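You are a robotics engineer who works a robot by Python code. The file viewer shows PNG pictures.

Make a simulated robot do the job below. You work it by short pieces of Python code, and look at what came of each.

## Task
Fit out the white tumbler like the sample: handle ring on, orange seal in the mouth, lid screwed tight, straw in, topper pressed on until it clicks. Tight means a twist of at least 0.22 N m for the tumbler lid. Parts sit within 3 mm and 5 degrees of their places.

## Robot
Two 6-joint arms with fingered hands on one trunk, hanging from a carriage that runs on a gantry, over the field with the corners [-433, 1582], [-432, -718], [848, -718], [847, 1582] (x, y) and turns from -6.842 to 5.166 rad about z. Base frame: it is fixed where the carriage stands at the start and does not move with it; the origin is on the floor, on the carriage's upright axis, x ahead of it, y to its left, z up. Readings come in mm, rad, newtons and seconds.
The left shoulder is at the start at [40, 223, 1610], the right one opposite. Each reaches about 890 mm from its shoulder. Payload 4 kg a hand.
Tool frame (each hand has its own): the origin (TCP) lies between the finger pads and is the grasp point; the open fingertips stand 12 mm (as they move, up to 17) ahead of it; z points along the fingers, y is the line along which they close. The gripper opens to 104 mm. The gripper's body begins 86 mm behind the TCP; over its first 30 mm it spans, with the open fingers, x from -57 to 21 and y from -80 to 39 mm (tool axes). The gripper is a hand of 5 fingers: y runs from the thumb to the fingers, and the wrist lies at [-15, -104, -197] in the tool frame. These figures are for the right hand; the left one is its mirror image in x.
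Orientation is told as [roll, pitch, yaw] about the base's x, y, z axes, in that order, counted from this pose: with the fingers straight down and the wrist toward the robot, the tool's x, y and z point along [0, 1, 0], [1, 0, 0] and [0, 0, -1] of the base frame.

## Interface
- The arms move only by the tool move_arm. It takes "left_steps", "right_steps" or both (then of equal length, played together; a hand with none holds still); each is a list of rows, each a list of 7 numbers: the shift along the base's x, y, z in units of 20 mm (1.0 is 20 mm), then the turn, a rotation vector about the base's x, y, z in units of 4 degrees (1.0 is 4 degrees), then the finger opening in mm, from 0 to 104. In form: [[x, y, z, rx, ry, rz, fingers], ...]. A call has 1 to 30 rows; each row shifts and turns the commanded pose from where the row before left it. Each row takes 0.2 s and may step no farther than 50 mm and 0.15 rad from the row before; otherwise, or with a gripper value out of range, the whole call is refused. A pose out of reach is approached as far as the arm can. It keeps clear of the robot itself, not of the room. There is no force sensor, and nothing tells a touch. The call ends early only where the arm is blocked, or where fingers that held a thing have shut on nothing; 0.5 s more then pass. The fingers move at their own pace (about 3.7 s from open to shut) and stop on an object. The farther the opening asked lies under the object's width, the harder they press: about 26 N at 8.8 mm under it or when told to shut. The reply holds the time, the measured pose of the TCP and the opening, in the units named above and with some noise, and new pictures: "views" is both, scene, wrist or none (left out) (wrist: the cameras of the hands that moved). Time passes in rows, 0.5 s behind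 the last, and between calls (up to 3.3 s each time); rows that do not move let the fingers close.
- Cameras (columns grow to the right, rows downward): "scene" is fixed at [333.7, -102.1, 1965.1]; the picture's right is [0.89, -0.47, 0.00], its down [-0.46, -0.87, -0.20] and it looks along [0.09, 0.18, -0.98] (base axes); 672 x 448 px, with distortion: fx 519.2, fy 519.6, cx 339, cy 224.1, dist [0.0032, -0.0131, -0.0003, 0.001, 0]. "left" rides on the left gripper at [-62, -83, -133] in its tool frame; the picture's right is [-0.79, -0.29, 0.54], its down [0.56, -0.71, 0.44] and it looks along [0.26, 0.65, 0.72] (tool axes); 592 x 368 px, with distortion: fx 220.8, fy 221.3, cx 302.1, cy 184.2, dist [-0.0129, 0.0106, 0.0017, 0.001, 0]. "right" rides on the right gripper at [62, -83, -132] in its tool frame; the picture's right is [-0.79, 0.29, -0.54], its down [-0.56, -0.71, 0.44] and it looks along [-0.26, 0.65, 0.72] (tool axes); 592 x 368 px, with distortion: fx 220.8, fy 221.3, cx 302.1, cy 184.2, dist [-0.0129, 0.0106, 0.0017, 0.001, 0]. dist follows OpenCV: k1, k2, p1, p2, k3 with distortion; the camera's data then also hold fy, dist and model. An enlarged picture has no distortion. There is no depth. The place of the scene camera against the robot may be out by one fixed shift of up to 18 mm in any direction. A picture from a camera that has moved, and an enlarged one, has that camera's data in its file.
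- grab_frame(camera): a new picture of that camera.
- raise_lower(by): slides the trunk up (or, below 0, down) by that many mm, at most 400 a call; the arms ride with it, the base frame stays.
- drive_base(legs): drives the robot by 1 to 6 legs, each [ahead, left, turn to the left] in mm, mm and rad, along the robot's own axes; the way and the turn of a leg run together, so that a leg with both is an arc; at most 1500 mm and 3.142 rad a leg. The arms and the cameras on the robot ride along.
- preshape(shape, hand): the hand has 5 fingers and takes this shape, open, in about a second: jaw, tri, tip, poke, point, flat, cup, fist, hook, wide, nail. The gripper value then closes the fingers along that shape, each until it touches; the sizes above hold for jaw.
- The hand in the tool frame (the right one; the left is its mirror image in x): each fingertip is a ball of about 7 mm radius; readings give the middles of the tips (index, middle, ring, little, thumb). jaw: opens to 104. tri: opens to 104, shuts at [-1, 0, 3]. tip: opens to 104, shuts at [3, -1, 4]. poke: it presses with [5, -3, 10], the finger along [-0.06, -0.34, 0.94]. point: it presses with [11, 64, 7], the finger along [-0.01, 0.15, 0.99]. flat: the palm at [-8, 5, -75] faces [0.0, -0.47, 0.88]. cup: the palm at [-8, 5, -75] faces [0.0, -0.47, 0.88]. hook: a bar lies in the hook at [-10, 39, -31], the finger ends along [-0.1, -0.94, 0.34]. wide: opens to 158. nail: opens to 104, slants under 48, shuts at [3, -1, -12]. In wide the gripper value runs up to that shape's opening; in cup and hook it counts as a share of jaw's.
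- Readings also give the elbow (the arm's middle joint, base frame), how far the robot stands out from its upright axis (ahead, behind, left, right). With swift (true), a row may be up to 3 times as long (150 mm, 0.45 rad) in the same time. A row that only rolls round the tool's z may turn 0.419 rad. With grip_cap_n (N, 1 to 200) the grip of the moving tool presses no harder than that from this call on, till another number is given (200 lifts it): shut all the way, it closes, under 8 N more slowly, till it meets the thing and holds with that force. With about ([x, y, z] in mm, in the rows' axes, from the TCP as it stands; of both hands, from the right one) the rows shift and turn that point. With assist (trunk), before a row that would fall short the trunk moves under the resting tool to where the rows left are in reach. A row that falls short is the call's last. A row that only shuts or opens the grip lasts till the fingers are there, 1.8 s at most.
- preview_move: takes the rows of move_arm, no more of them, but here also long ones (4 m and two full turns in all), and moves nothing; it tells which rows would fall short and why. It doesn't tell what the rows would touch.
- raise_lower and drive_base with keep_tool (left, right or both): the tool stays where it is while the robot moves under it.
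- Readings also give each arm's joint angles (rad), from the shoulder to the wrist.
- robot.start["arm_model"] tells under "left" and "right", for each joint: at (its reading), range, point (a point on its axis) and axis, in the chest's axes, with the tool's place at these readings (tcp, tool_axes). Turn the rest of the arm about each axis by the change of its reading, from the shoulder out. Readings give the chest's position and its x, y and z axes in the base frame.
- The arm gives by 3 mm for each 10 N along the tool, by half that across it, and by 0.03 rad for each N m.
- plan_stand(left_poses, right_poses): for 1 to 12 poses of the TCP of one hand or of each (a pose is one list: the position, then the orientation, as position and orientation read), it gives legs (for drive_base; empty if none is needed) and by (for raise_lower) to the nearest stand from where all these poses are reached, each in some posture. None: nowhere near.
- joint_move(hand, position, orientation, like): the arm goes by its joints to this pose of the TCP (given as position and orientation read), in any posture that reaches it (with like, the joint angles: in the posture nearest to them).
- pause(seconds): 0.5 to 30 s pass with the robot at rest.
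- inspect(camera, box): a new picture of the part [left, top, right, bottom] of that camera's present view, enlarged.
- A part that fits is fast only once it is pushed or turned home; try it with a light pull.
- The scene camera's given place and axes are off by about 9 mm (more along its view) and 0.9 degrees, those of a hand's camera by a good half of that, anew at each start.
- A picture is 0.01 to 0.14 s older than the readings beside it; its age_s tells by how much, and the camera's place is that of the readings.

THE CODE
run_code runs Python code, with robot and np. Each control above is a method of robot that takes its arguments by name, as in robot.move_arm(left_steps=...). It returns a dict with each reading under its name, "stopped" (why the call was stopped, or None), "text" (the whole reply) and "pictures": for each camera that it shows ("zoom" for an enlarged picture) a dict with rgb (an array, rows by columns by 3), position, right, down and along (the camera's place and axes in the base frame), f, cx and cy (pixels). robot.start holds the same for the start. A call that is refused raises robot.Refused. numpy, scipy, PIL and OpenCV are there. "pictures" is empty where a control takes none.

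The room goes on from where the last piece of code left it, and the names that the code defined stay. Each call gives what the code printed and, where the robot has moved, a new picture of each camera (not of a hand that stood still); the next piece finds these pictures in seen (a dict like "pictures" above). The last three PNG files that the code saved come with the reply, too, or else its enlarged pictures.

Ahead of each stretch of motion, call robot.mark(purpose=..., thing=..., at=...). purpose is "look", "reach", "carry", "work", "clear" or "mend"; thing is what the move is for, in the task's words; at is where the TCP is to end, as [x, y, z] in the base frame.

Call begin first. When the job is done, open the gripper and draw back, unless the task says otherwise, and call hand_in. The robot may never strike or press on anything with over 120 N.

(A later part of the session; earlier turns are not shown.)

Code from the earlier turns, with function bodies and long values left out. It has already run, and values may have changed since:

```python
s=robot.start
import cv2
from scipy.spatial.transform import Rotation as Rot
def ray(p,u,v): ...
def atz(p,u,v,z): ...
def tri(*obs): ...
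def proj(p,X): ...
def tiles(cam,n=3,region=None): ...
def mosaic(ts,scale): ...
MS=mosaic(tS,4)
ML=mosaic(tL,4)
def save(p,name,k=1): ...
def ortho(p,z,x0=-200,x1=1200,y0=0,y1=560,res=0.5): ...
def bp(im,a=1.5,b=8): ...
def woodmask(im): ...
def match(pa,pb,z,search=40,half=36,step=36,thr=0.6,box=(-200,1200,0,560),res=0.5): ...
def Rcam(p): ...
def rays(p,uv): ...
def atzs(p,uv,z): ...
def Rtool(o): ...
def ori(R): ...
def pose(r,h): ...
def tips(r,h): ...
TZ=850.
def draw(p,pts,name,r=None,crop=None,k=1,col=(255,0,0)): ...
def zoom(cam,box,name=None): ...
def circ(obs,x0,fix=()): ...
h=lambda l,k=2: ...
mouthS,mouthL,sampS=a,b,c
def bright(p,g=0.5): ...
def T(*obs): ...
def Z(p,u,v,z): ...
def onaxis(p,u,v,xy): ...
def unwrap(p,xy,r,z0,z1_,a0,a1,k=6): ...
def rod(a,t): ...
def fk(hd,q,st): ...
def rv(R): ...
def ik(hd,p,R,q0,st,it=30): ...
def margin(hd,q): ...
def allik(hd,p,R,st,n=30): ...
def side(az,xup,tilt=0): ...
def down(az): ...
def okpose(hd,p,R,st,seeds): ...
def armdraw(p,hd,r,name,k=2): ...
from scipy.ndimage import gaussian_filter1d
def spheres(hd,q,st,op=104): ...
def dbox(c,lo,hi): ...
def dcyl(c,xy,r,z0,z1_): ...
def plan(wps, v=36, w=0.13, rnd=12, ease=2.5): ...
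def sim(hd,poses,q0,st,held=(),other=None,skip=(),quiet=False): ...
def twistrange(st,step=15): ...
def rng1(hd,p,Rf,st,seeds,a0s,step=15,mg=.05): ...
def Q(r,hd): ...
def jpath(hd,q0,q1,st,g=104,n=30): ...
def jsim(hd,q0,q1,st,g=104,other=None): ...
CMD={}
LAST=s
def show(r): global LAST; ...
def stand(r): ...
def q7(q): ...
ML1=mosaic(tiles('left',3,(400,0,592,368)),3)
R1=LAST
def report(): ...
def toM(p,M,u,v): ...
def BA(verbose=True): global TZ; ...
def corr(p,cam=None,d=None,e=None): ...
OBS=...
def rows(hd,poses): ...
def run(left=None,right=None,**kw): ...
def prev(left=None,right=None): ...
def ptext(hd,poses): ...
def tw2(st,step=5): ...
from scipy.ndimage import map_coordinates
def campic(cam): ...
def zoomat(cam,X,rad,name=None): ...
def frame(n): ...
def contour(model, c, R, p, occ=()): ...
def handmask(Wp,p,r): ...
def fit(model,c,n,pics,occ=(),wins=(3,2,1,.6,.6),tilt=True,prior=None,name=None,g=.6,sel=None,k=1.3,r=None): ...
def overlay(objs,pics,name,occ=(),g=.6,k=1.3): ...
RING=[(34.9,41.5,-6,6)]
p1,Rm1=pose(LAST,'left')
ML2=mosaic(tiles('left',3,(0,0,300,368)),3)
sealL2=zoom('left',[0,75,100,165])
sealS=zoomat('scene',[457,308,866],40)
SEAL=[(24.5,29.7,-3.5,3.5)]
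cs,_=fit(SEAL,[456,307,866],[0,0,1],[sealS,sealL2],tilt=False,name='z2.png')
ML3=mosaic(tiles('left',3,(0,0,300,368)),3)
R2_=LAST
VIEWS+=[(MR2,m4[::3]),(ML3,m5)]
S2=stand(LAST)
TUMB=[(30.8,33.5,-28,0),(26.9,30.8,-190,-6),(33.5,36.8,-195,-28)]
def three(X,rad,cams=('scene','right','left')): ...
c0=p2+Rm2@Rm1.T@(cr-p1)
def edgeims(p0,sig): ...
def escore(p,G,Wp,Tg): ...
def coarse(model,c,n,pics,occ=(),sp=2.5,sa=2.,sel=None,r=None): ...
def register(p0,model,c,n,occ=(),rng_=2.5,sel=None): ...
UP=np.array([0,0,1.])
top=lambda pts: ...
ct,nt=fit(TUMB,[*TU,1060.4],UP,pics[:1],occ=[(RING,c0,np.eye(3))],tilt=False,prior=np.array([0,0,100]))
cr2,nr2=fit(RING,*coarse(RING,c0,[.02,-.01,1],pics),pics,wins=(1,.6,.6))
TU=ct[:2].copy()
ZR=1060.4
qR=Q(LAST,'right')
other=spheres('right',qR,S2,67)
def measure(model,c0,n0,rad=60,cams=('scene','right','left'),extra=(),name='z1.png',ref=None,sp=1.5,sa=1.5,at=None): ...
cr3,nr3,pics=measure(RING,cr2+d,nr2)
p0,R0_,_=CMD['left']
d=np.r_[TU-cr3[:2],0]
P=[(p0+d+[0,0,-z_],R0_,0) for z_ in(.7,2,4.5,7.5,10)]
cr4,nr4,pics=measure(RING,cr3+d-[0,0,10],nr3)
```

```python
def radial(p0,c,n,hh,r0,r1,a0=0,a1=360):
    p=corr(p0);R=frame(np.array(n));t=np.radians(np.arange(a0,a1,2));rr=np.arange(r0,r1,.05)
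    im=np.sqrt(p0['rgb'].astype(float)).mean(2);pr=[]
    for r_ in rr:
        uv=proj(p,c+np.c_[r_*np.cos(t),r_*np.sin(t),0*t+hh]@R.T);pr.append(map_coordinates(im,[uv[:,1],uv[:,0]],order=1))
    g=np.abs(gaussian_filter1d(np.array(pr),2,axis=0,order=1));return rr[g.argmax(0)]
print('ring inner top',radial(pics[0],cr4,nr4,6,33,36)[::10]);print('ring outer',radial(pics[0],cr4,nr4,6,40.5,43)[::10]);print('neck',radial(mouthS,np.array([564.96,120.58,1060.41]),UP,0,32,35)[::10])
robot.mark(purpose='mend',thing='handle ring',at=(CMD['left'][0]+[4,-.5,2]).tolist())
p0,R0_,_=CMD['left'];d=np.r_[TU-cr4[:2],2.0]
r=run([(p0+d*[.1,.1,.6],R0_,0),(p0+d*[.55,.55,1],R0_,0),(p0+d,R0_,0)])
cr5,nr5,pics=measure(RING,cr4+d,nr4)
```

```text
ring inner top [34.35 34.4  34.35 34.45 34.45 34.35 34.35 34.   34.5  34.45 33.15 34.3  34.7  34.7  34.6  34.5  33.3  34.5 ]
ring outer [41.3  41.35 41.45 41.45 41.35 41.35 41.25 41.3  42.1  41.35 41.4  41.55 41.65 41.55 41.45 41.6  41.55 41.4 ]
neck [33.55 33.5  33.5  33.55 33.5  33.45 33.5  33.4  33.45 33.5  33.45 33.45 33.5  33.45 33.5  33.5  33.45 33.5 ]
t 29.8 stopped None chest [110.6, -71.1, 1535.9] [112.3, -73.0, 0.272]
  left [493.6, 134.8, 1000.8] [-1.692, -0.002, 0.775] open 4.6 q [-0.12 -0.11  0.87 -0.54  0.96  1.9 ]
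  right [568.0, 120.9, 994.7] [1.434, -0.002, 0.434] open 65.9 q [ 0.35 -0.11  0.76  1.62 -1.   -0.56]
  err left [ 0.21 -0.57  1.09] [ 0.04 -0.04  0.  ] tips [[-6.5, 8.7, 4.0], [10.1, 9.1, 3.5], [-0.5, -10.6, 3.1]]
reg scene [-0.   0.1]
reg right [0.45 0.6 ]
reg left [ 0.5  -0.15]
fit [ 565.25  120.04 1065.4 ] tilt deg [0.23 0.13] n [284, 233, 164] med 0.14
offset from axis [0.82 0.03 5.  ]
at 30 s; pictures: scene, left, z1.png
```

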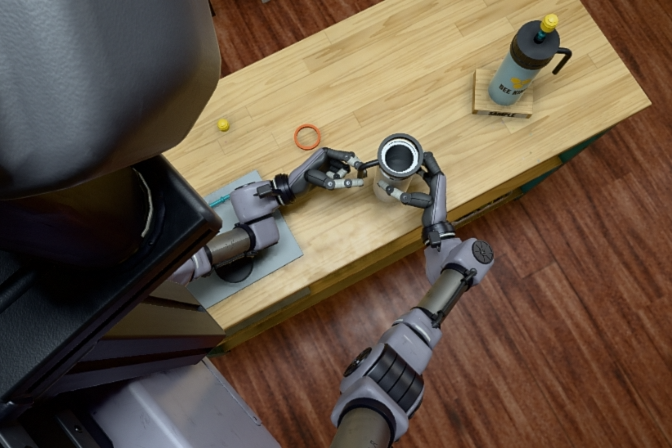

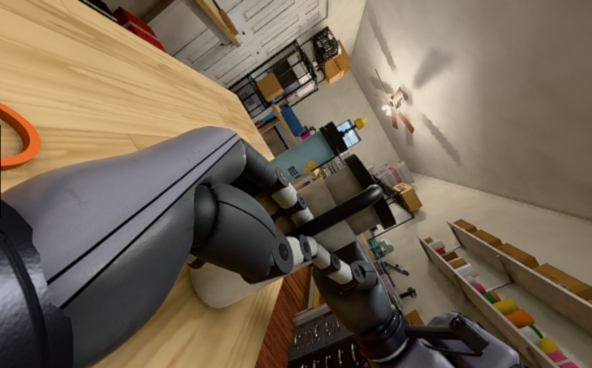

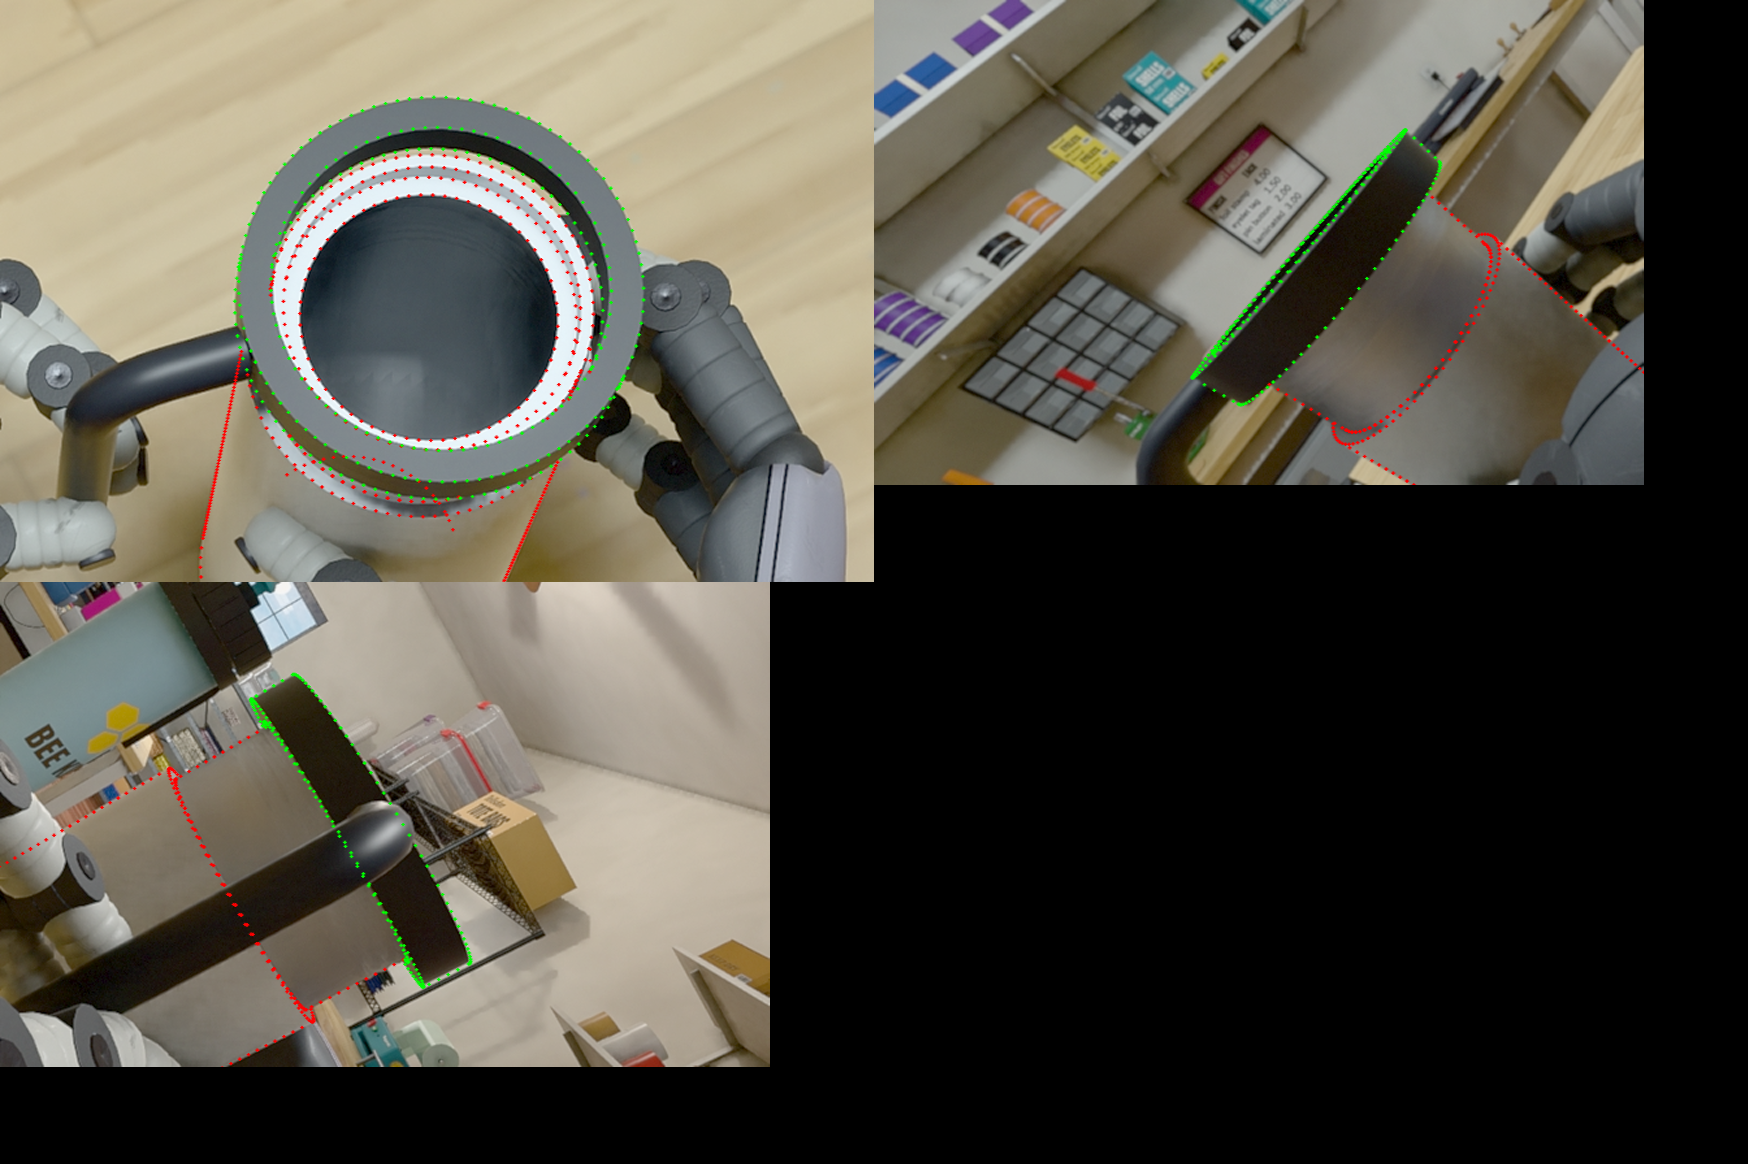

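```python
RING=[(34.45,41.45,-6,6)]
p0,R0_,_=CMD['left']
robot.mark(purpose='carry',thing='handle ring',at=(p0+[-.6,0,-26.5]).tolist())
r=run([(p0+[-.04*z_,0,-z_],R0_,0) for z_ in(1.5,3.5,6,9,12)])
cr6,nr6,pics=measure(RING,cr5-[.5,0,12],nr5,sp=2.5,sa=2.5)
```

```text
t 31.1 stopped None chest [110.6, -71.1, 1535.9] [112.3, -73.1, 0.272]
  left [493.3, 135.1, 989.1] [-1.693, 0.0, 0.777] open 4.6 q [-0.09 -0.11  0.78 -0.52  1.    1.87]
  right [568.0, 120.9, 994.7] [1.434, -0.002, 0.434] open 65.9 q [ 0.35 -0.11  0.76  1.62 -1.   -0.56]
  err left [ 0.39 -0.27  1.39] [-0.08  0.    0.11] tips [[-6.5, 8.7, 4.0], [10.1, 9.1, 3.5], [-0.5, -10.6, 3.1]]
reg scene [-0.1   0.25]
reg right [0.4  0.55]
reg left [-0.55  0.5 ]
fit [ 565.27  119.79 1053.02] tilt deg [ 0.15 -0.14] n [240, 156, 161] med 0.13
offset from axis [ 0.84 -0.22 -7.38]
at 31 s; pictures: scene, left, z1.png
```

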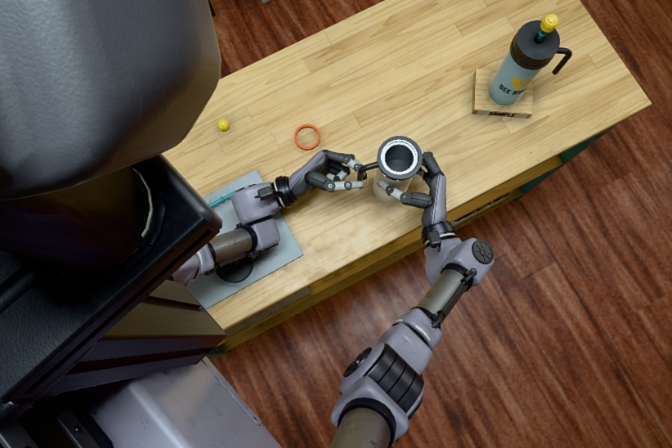

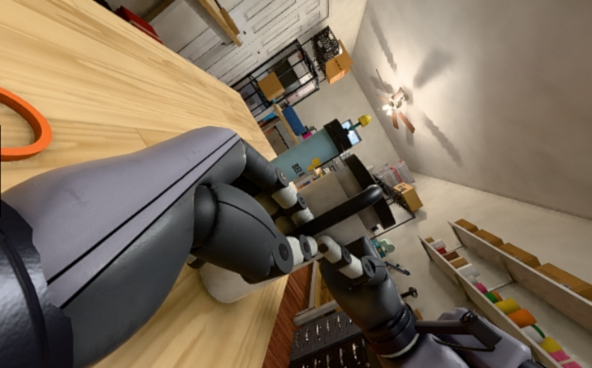

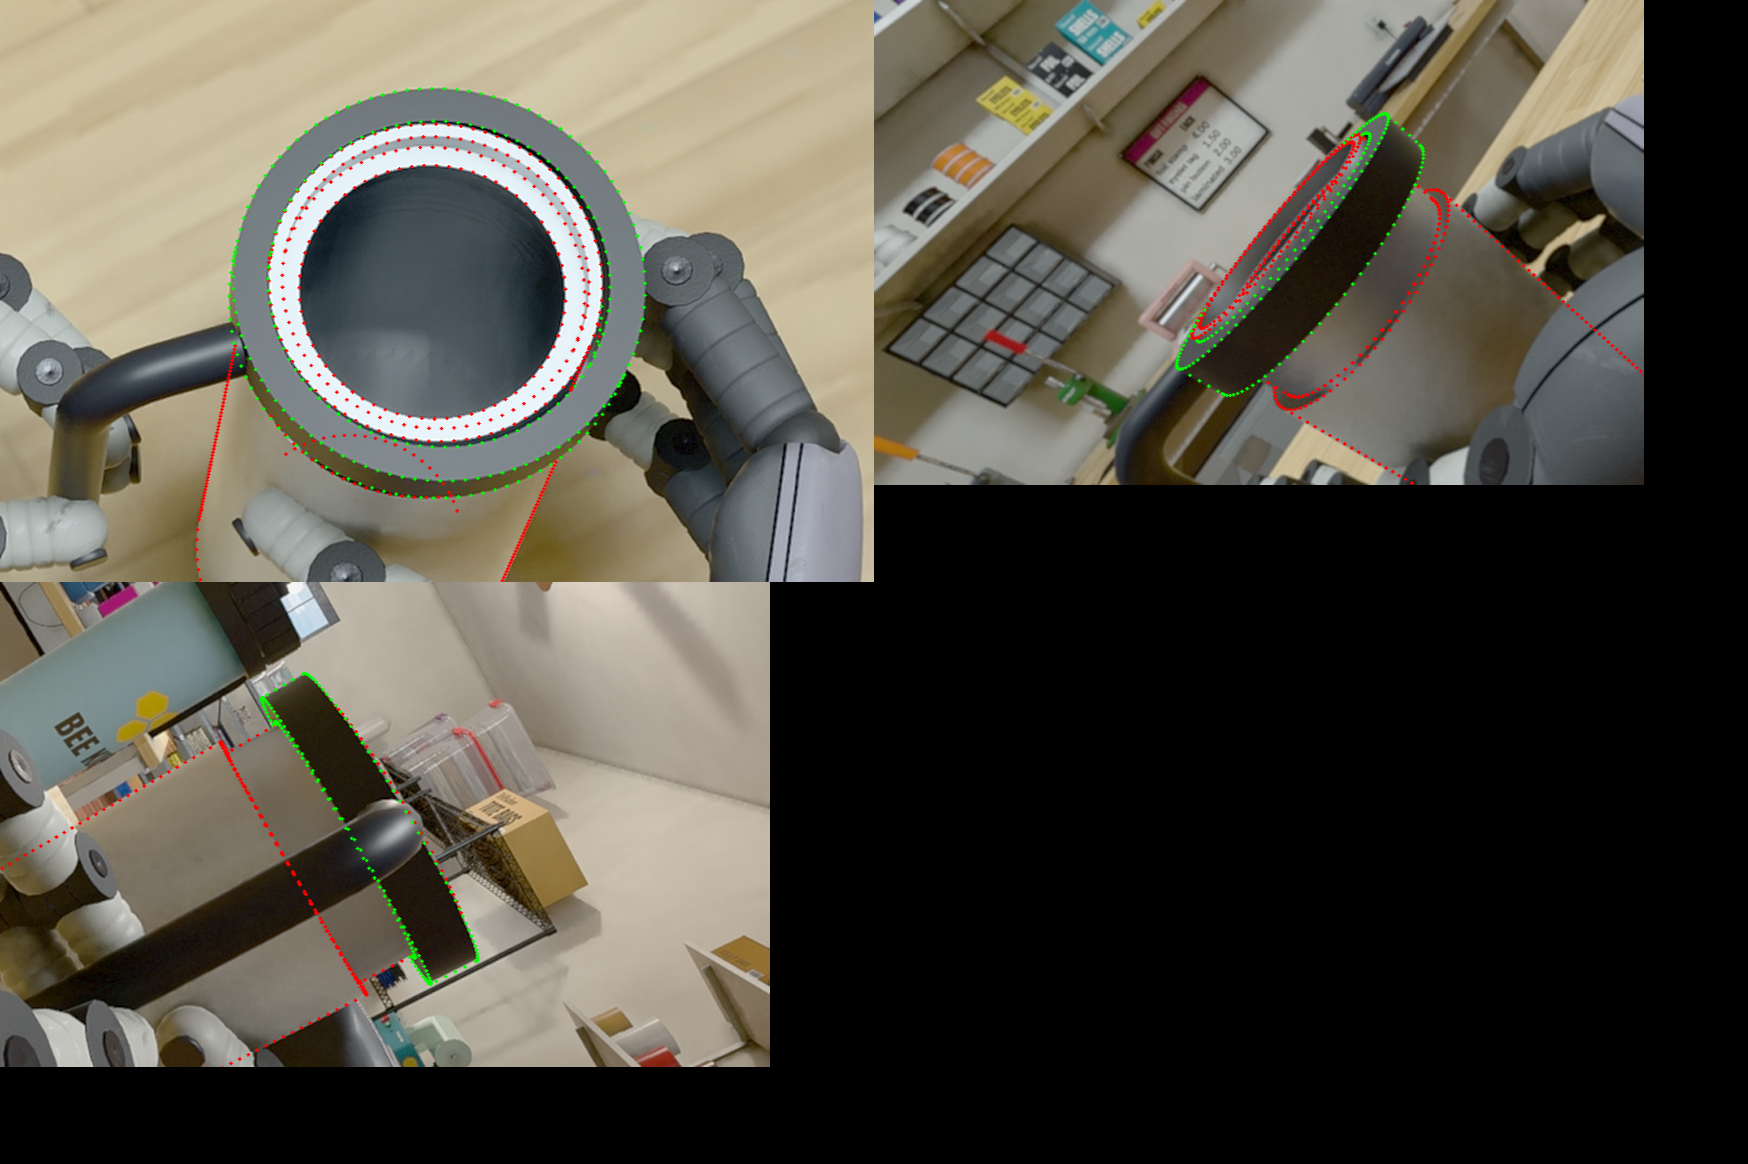

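```python
p0,R0_,_=CMD['left']
P=[(p0+[-.06*z_,.01*z_,-z_],R0_,0) for z_ in(2.5,6,9.5,12,13.8,14.9)]
r=run(P+[(P[-1][0],R0_,0),(P[-1][0],R0_,32)])
cr7,nr7,pics=measure(RING,np.array([*TU,1038.4]),UP,sp=1.5,sa=1.5)
```

```text
t 34.0 stopped None chest [110.6, -71.1, 1535.9] [112.3, -73.1, 0.272]
  left [491.2, 135.6, 973.8] [-1.691, 0.0, 0.777] open 31.3 q [-0.03 -0.1   0.65 -0.49  1.07  1.82]
  right [567.9, 120.9, 994.7] [1.434, -0.002, 0.434] open 65.8 q [ 0.35 -0.11  0.76  1.62 -1.   -0.56]
  err left [-0.82  0.09  0.99] [0.   0.08 0.11] tips [[-8.4, 23.2, 3.9], [10.1, 21.9, 3.3], [0.1, -24.5, 2.8]]
reg scene [-0.25  0.25]
reg right [0.4 0.7]
reg left [0.35 1.75]
fit [ 564.22  120.9  1038.43] tilt deg [-0.36  0.2 ] n [209, 155, 115] med 0.08
offset from axis [ -0.22   0.89 -21.97]
at 34 s; pictures: scene, left, z1.png
```

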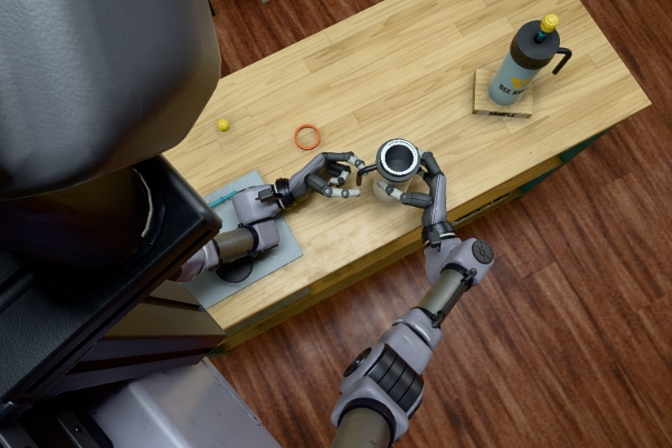

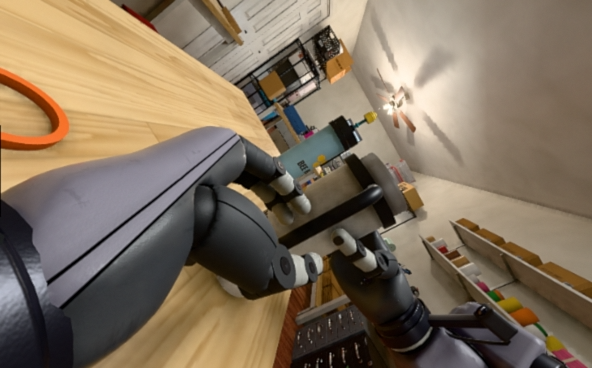

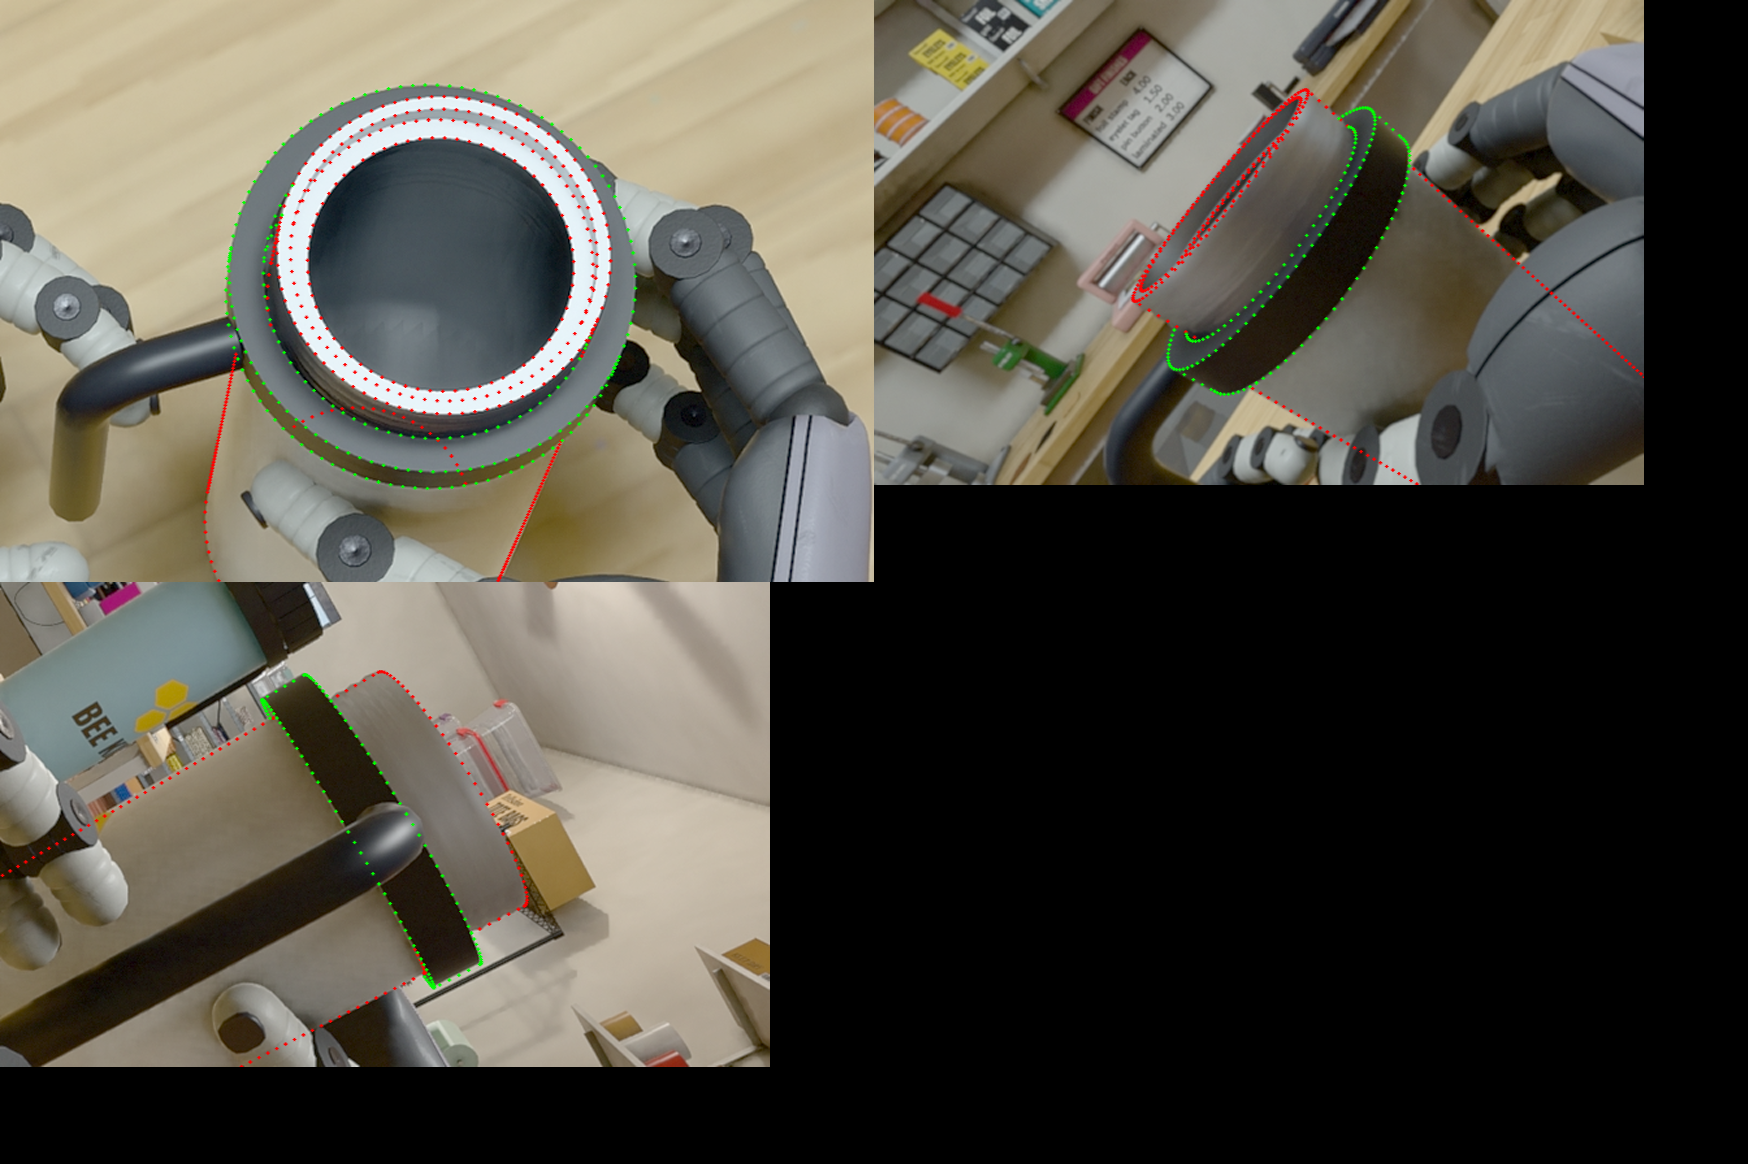

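```python
OBS['handle']=lambda c:min(dcyl(c,(492,134),6,957,1044),dcyl(c,TU,41.5,1032,1045),dcyl(c,(510,131),12,1032,1044))
OBS['table']=lambda c:dbox(c,(-109,13,0),(1188,529,TZ))
cs,_=fit(SEAL,cs,UP,[sealS,sealL2],tilt=False);cs,_=fit(SEAL,[*cs[:2],TZ+3.5],UP,[sealS],tilt=False,prior=np.array([0,0,100]))
Rs=down(-50);p0,R0_,g0=CMD['left']
pa=p0-28*R0_[:,2]+[0,0,14];pb=np.array([*cs[:2],905.])
P=plan([CMD['left'],(pa,R0_,36),(pb+[-3,-12,32],Rs,76),(pb,Rs,76)],v=24,w=.13,rnd=9)
q=sim('left',P,Q(LAST,'left'),S2,other=other);sim('left',[(pb-[0,0,33],Rs,76)],q,S2);print(ptext('left',P+[(pb-[0,0,33],Rs,76)]))
```

```text
fit [455.8  306.93 864.83] tilt deg [0. 0.] n [207, 145] med 0.08
fit [455.89 307.14 864.11] tilt deg [0. 0.] n [208] med 0.1
left 21 rows; margin (0.1, 0, (-0.05, -0.09, 0.67, -0.49, 1.07, 1.84)) sv 0.2 maxdq 0.1 end [ 0.15  0.36  0.94 -2.03  1.11  1.44] 
    {'table': (16.5, 'wrist2', 0), 'mat': (7.1, 'wrist2', 0), 'tumbler': (23.6, 'mtip', 0), 'lid': (5.1, 'wrist2', 0), 'straw': (-1.5, 'wrist2', 4), 'seal': (28.7, 'mtip', 20), 'handle': (10.6, 'ttip', 0), 'other': (41.4, 'itip/ttip', 0)}
left 1 rows; margin (0.52, 0, (0.21, 0.32, 0.75, -2.0, 1.04, 1.31)) sv 0.26 maxdq 0.19 end [ 0.21  0.32  0.75 -2.    1.04  1.31] 
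    {'table': (0.4, 'itip', 0), 'seal': (8.1, 'ttip', 0)}
every row is in reach
at 34 s; pictures: scene
```

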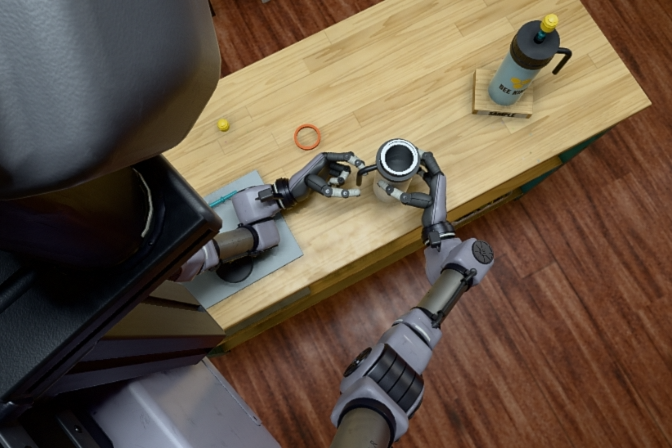

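```python
def jori(hd,qa,qb,t): return fk(hd,qa+(qb-qa)*t,S2)[1]
Ra=rod(np.cross(UP,R0_[:,2])/np.linalg.norm(np.cross(UP,R0_[:,2])),np.radians(10))@R0_
qa,_=ik('left',pa,Ra,Q(LAST,'left'),S2);pc=pb+[-3,-12,32];qb,_=ik('left',pc,Rs,q,S2)
wps=[CMD['left'],(pa,Ra,36)]+[(pa+(pc-pa)*t,jori('left',qa,qb,t),36+40*t) for t in(.25,.5,.75)]+[(pc,Rs,76),(pb,Rs,76)]
P=plan(wps,v=24,w=.13,rnd=9)
sim('left',P[1:],Q(LAST,'left'),S2,other=other);t=ptext('left',P);print(t)
def minclear(hd,P,q,keys):
    m=1e9
    for p,R,g in P:
        q,_=ik(hd,p,R,q,S2);m=min(m,min(OBS[k](c)-r_ for k in keys for n,c,r_ in spheres(hd,q,S2,g)))
    return m
if t.startswith('every') and minclear('left',P,Q(LAST,'left'),['straw'])>12 and minclear('left',P,Q(LAST,'left'),['handle'])>5:
    robot.mark(purpose='reach',thing='orange seal',at=[*cs[:2].tolist(),872.5])
    r=run(P)
```

```text
left 20 rows; margin (0.13, 0, (-0.18, -0.06, 0.94, -0.6, 0.85, 1.89)) sv 0.27 maxdq 0.29 end [ 0.15  0.36  0.94 -2.03  1.11  1.44] 
    {'table': (33.4, 'itip', 19), 'mat': (31.2, 'wrist2', 0), 'tumbler': (38.1, 'itip', 0), 'lid': (19.7, 'wrist2', 0), 'straw': (14.9, 'wrist2', 3), 'seal': (28.7, 'mtip', 19), 'handle': (18.7, 'ttip', 0)}
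every row is in reach
t 38.8 stopped None chest [110.6, -71.1, 1535.9] [112.3, -73.1, 0.272]
  left [454.6, 308.5, 905.4] [0.004, -0.002, -0.877] open 76.0 q [ 0.14  0.36  0.95 -2.02  1.11  1.44]
  right [567.9, 120.9, 994.7] [1.434, -0.004, 0.434] open 65.7 q [ 0.35 -0.11  0.75  1.63 -1.   -0.57]
  err left [-1.29  1.36  0.4 ] [ 0.06 -0.25 -0.25] tips [[-10.0, 43.6, 3.3], [10.5, 44.8, 4.5], [1.3, -46.5, 3.0]]
at 39 s; pictures: scene, left
```

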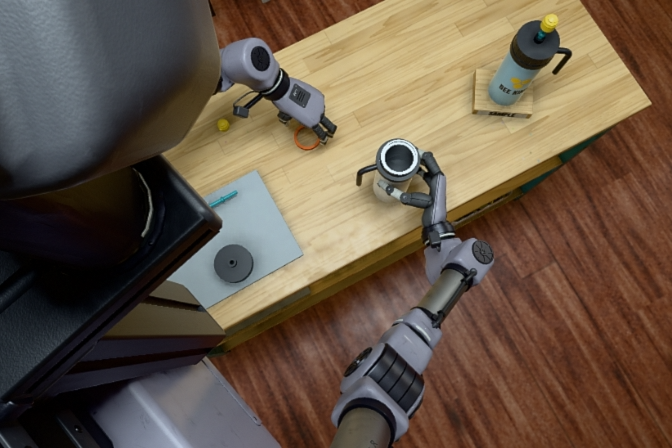

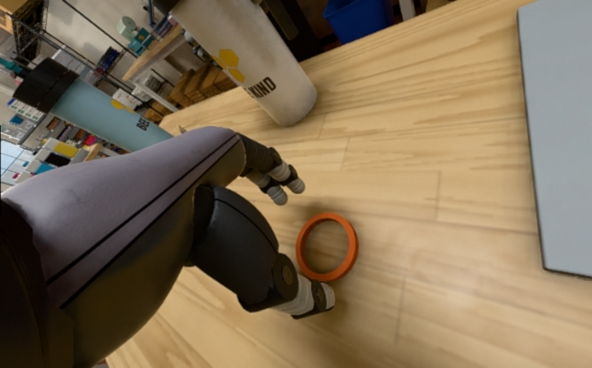

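```python
ML4=mosaic(tiles('left',3,(210,0,592,368)),3)
m6=match(corr(MS),corr(ML4),TZ,search=20,half=28,step=24,thr=.7,box=(300,700,0,500));print(len(m6),m6[:,7:].mean(0))
VIEWS.append((ML4,m6));BA()
HE={}
prs=[(s,ML),(R1,ML1),(R2_,ML3),(LAST,ML4)]
pp=[pose(r_,'left')[1].T@(p['position']-pose(r_,'left')[0]) for r_,p in prs]+[Rm1.T@(ML2['position']-p1)]
RR=Rot.from_matrix([pose(r_,'left')[1].T@Rcam(p) for r_,p in prs]+[Rm1.T@Rcam(ML2)]);print(np.array(pp),RR.mean().as_matrix()*100)
HE['left']=(np.array([-62.2,-82.8,-132.5]),RR.mean().as_matrix())
def tcp_from(p,e=None):
    q=corr(p,d=np.zeros(6),e=e);t,Rc=HE[p['cam']];R=Rcam(q)@Rc.T;return q['position']-R@t,R
pt,Rt=tcp_from(ML4);print('tcp',pt,tcp_from(ML4,np.zeros(6))[0],np.degrees(rv(Rt@Rs.T)))
a=zoomat('left',[*cs[:2],880],60);b=zoomat('scene',[*cs[:2],885],60)
cs,_=fit(SEAL,cs,UP,[sealS,sealL2,a],tilt=False);print('seal in tool',Rt.T@(cs-pt))
tp=pt+np.array(LAST['left_fingertips'])@Rt.T
draw(corr(a),tp,'z1.png',7,k=2);draw(corr(b),tp,'z2.png',7,k=2)
c=zoomat('right',[*cs[:2],885],65);draw(corr(c),np.vstack([tp]),'z3.png',7,k=2)
```

```text
131 [-1.    0.96]
scene [-3.62  9.19 -4.1   0.21 -0.37  0.12] +- [1.21 1.1  0.8  0.06 0.06 0.03]
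left [ 1.15 -4.67 -3.11 -0.43 -0.06 -0.38] +- [0.33 0.3  0.36 0.04 0.05 0.05]
right [-3.92 -5.45  9.46 -0.05  0.17  0.32] +- [0.42 0.44 0.45 0.05 0.06 0.06]
TZ 860.9161527383112 0.33974353915300814 res [0.09, 0.1, 0.12, 0.1, 0.15, 0.18, 0.12, 0.14]
extra [[0.5, -0.7], [-0.9, -0.5], [-0.8, -0.1], [-0.2, 0.3], [-0.2, 0.5], [-0.5, -1.0], [0.4, 1.0], [0.1, 0.2], [-0.3, -0.4], [0.2, -0.7], [-0.8, -2.0], [0.0, -1.3], [-0.7, -1.5], [-0.1, -0.5], [-1.0, 0.2], [-0.7, -0.0], [-0.1, -0.3], [-0.5, 0.3]]
e [[-0.48, 0.24, 0.63, 0.06, -0.02, -0.08], [0.41, -0.47, -0.14, -0.07, -0.02, 0.05], [0.05, 0.08, -0.6, -0.02, -0.09, -0.01], [0.03, 0.56, -0.76, 0.0, -0.03, 0.04], [0.42, -0.6, -1.11, 0.04, 0.05, -0.02], [-0.67, -0.42, 0.95, 0.07, 0.05, -0.06], [-0.16, 0.03, 0.23, -0.05, 0.03, 0.05], [0.59, 0.02, 0.75, -0.06, 0.05, 0.04]]
[[ -63.02  -82.7  -132.42]
 [ -61.45  -81.16 -131.34]
 [ -63.66  -83.29 -132.42]
 [ -61.15  -81.48 -134.51]
 [ -60.54  -81.92 -131.81]] [[-78.82  55.86  25.84]
 [-28.89 -70.65  64.6 ]
 [ 54.34  43.46  71.83]]
tcp [455.9  307.56 906.32] [456.03 307.82 907.31] [-0.   -0.1  -0.28]
fit [455.92 306.93 865.02] tilt deg [0. 0.] n [132, 152, 199] med 0.1
seal in tool [-0.44  0.45 41.3 ]
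at 39 s; pictures: z1.png, z2.png, z3.png
```

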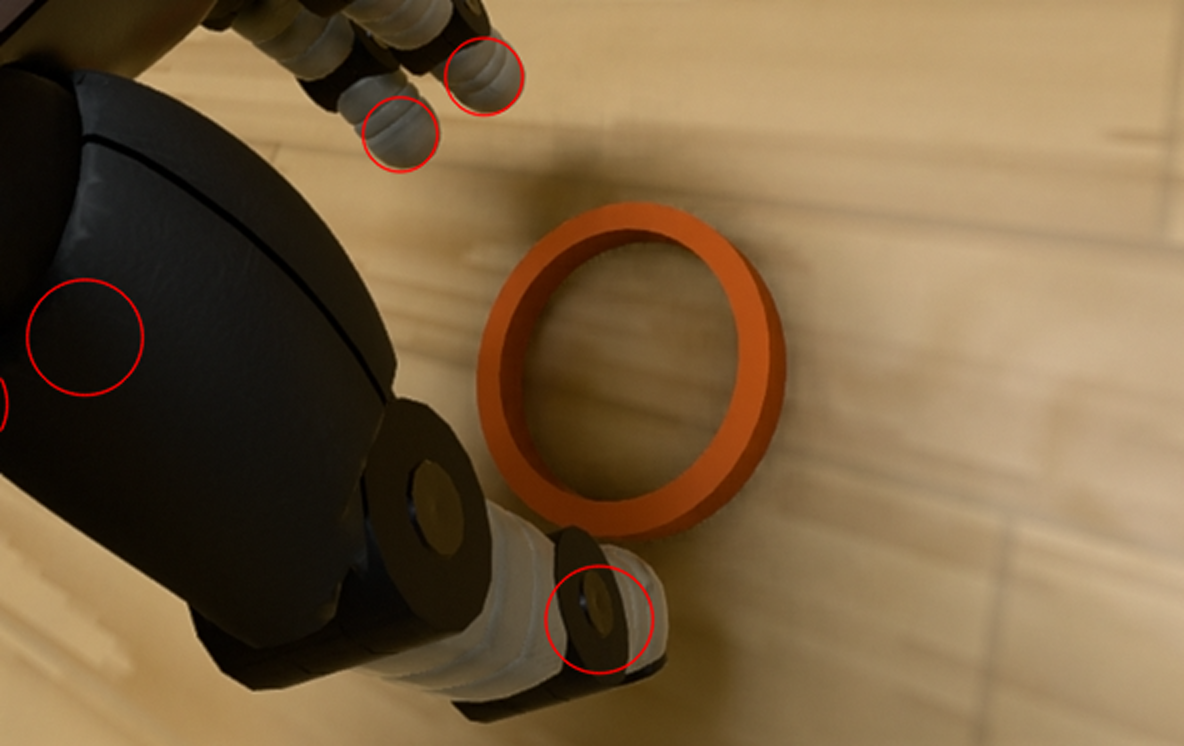

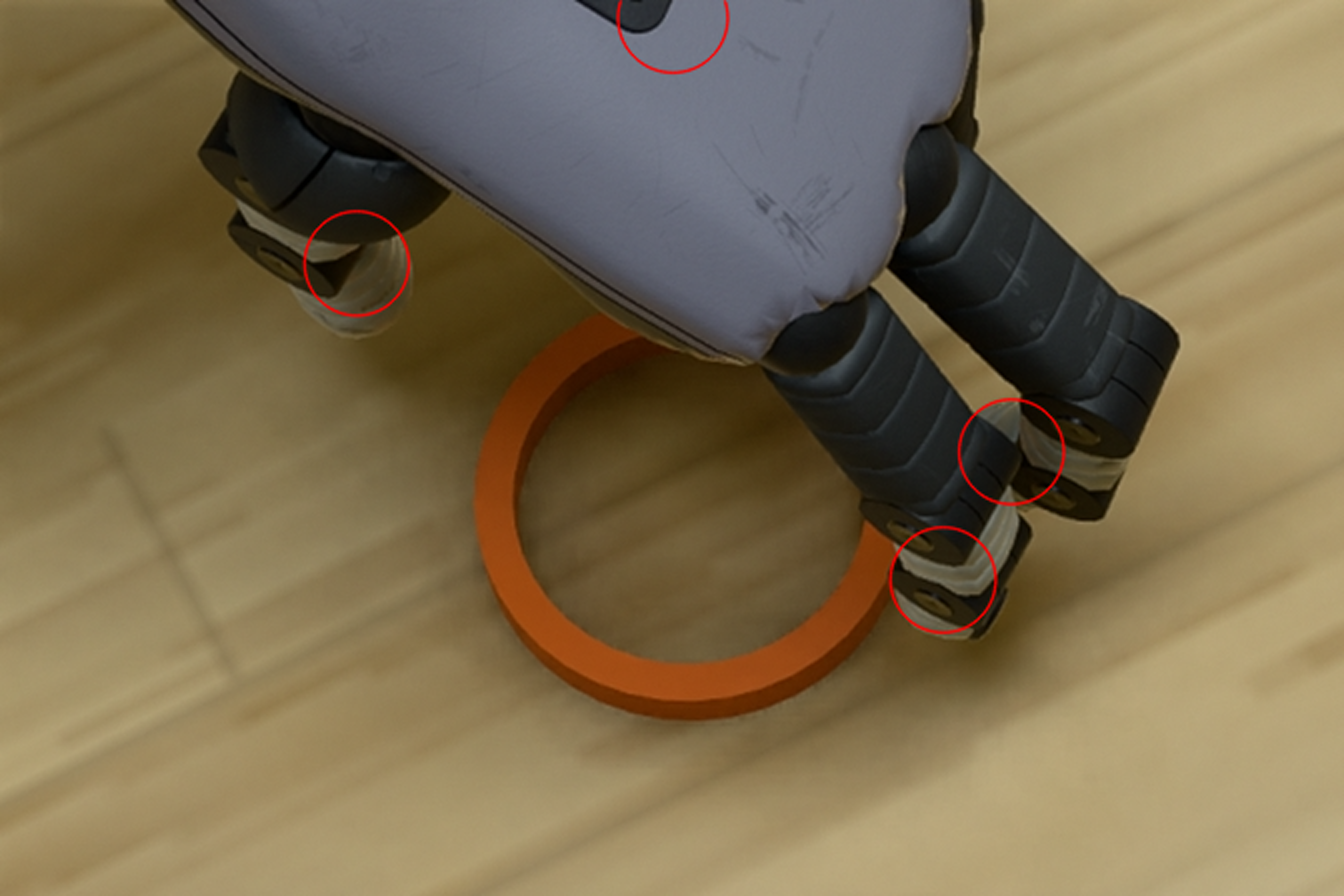

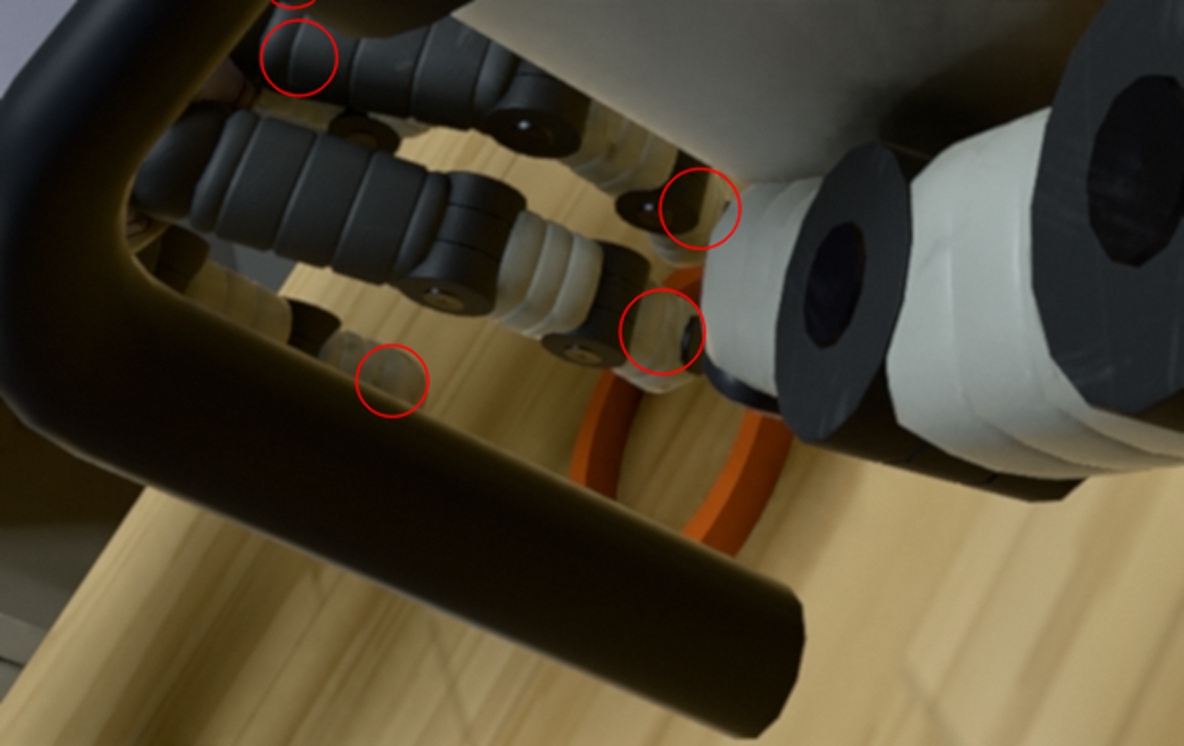

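```python
p0,R0_,g0=CMD['left'];pd=p0+np.r_[(cs-pt)[:2]*.8,-33.2]
P=plan([CMD['left'],(pd,Rs,70)],v=9,ease=3)
r=run(P+[(pd,Rs,70),(pd,Rs,0)],grip_cap_n=6)
pics=three([*cs[:2],870],55)
p_,R_=pose(LAST,'left')
for p,n in zip(pics,('z1.png','z2.png','z3.png')):
    q=corr(p);q['rgb']=bright(p,.7);draw(q,tips(LAST,'left'),n,7,k=1.6)
```

```text
t 42.2 stopped None chest [110.6, -71.0, 1535.9] [112.3, -73.1, 0.272]
  left [456.1, 306.0, 873.1] [0.004, -0.002, -0.877] open 51.7 q [ 0.2   0.33  0.77 -2.    1.04  1.31]
  right [568.0, 121.0, 994.7] [1.434, -0.004, 0.434] open 65.9 q [ 0.35 -0.11  0.75  1.63 -1.01 -0.57]
  err left [ 0.19 -0.64  1.3 ] [ 0.06 -0.25 -0.25] tips [[-8.4, 31.0, 3.8], [9.6, 33.0, 4.6], [0.3, -36.8, 2.8]]
at 42 s; pictures: scene, left, z1.png, z2.png, z3.png
```

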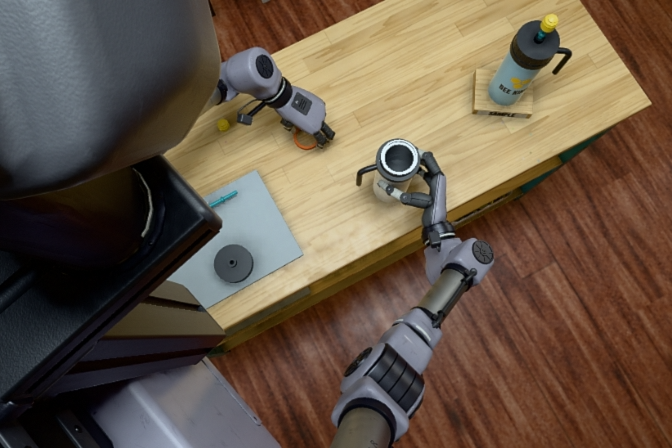

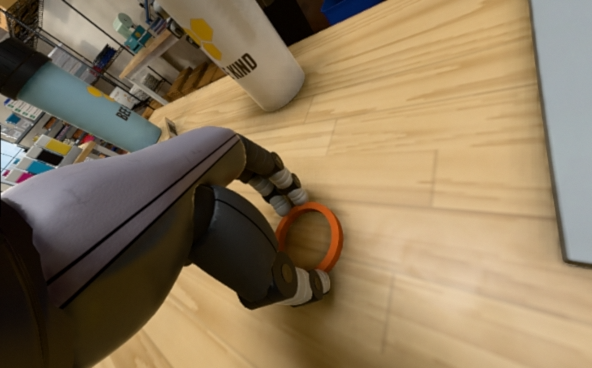

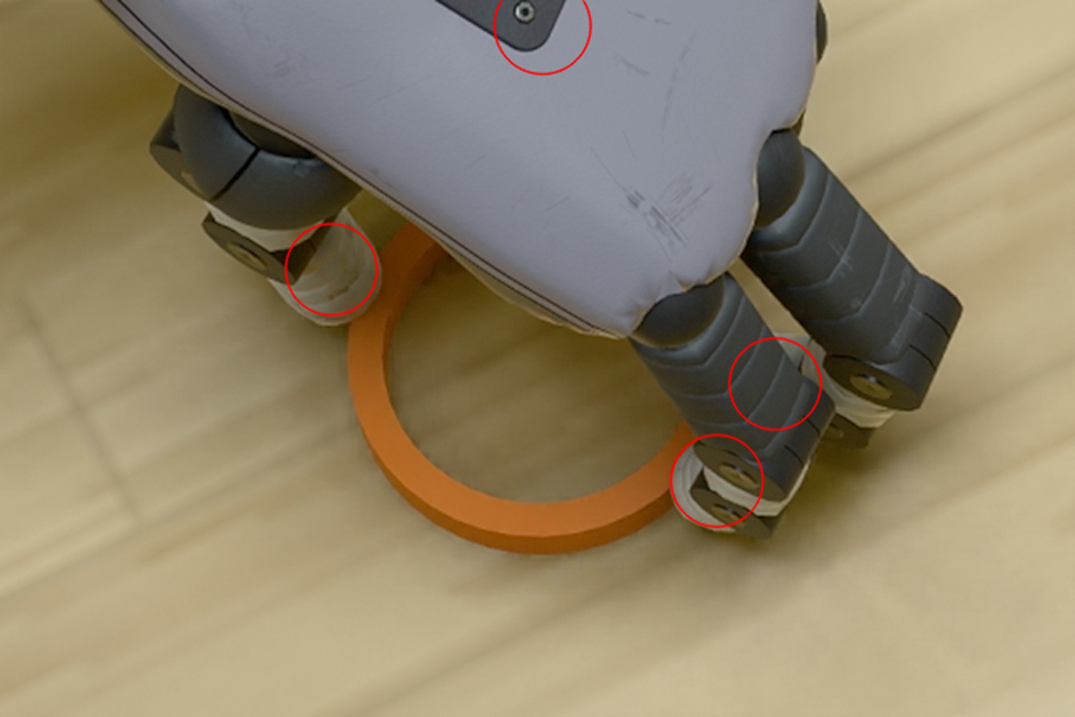

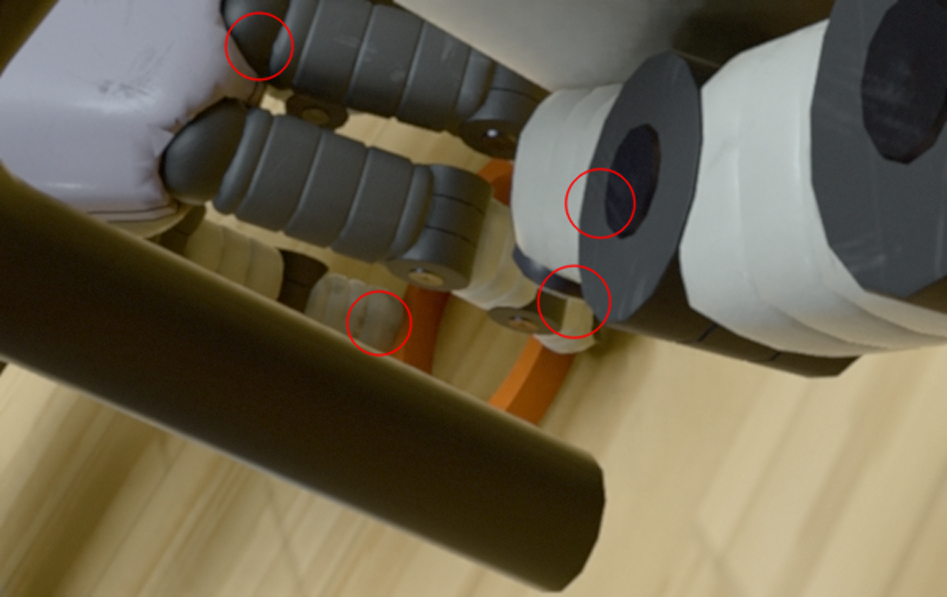

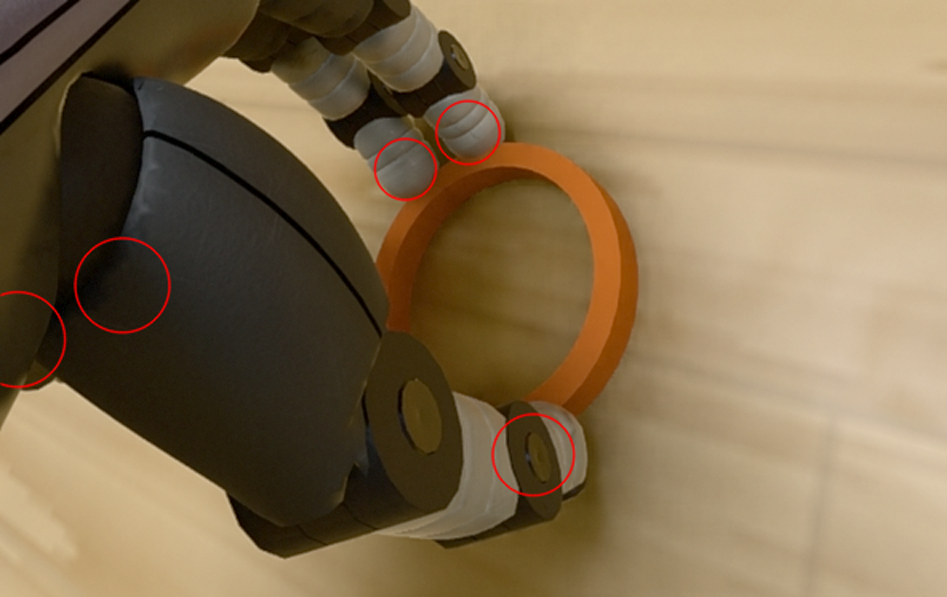

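```python
cs1,ns1=fit(SEAL,*coarse(SEAL,cs,UP,[pics[0],pics[2]],sp=1.5),[pics[0],pics[2]],wins=(1,.6,.6))
robot.mark(purpose='carry',thing='orange seal',at=[*TU.tolist(),ZR+11])
p0=CMD['left'][0]
r=run([(p0+[0,0,z_],Rs,0) for z_ in(2,7,15,24,32)])
pics=three(cs1+[0,0,32],50,('scene','left'))
cs2,ns2=fit(SEAL,*coarse(SEAL,cs1+[0,0,32],ns1,pics,sp=1.5,sa=3),pics,wins=(1,.6,.6),name='z1.png')
```

```text
fit [455.05 307.74 864.36] tilt deg [0.42 2.72] n [104, 143] med 0.19
t 43.7 stopped None chest [110.6, -71.0, 1535.9] [112.3, -73.1, 0.272]
  left [455.0, 306.2, 904.6] [0.004, 0.0, -0.877] open 51.8 q [ 0.14  0.36  0.95 -2.03  1.11  1.44]
  right [568.0, 121.0, 994.7] [1.434, -0.004, 0.434] open 65.9 q [ 0.35 -0.11  0.75  1.63 -1.   -0.57]
  err left [-0.91 -0.44  0.8 ] [ 0.15 -0.18 -0.25] tips [[-8.4, 31.0, 3.8], [9.4, 30.8, 3.6], [0.3, -36.8, 2.8]]
fit [454.53 308.65 895.86] tilt deg [-0.79  3.2 ] n [104, 136] med 0.27
at 44 s; pictures: scene, left, z1.png
```

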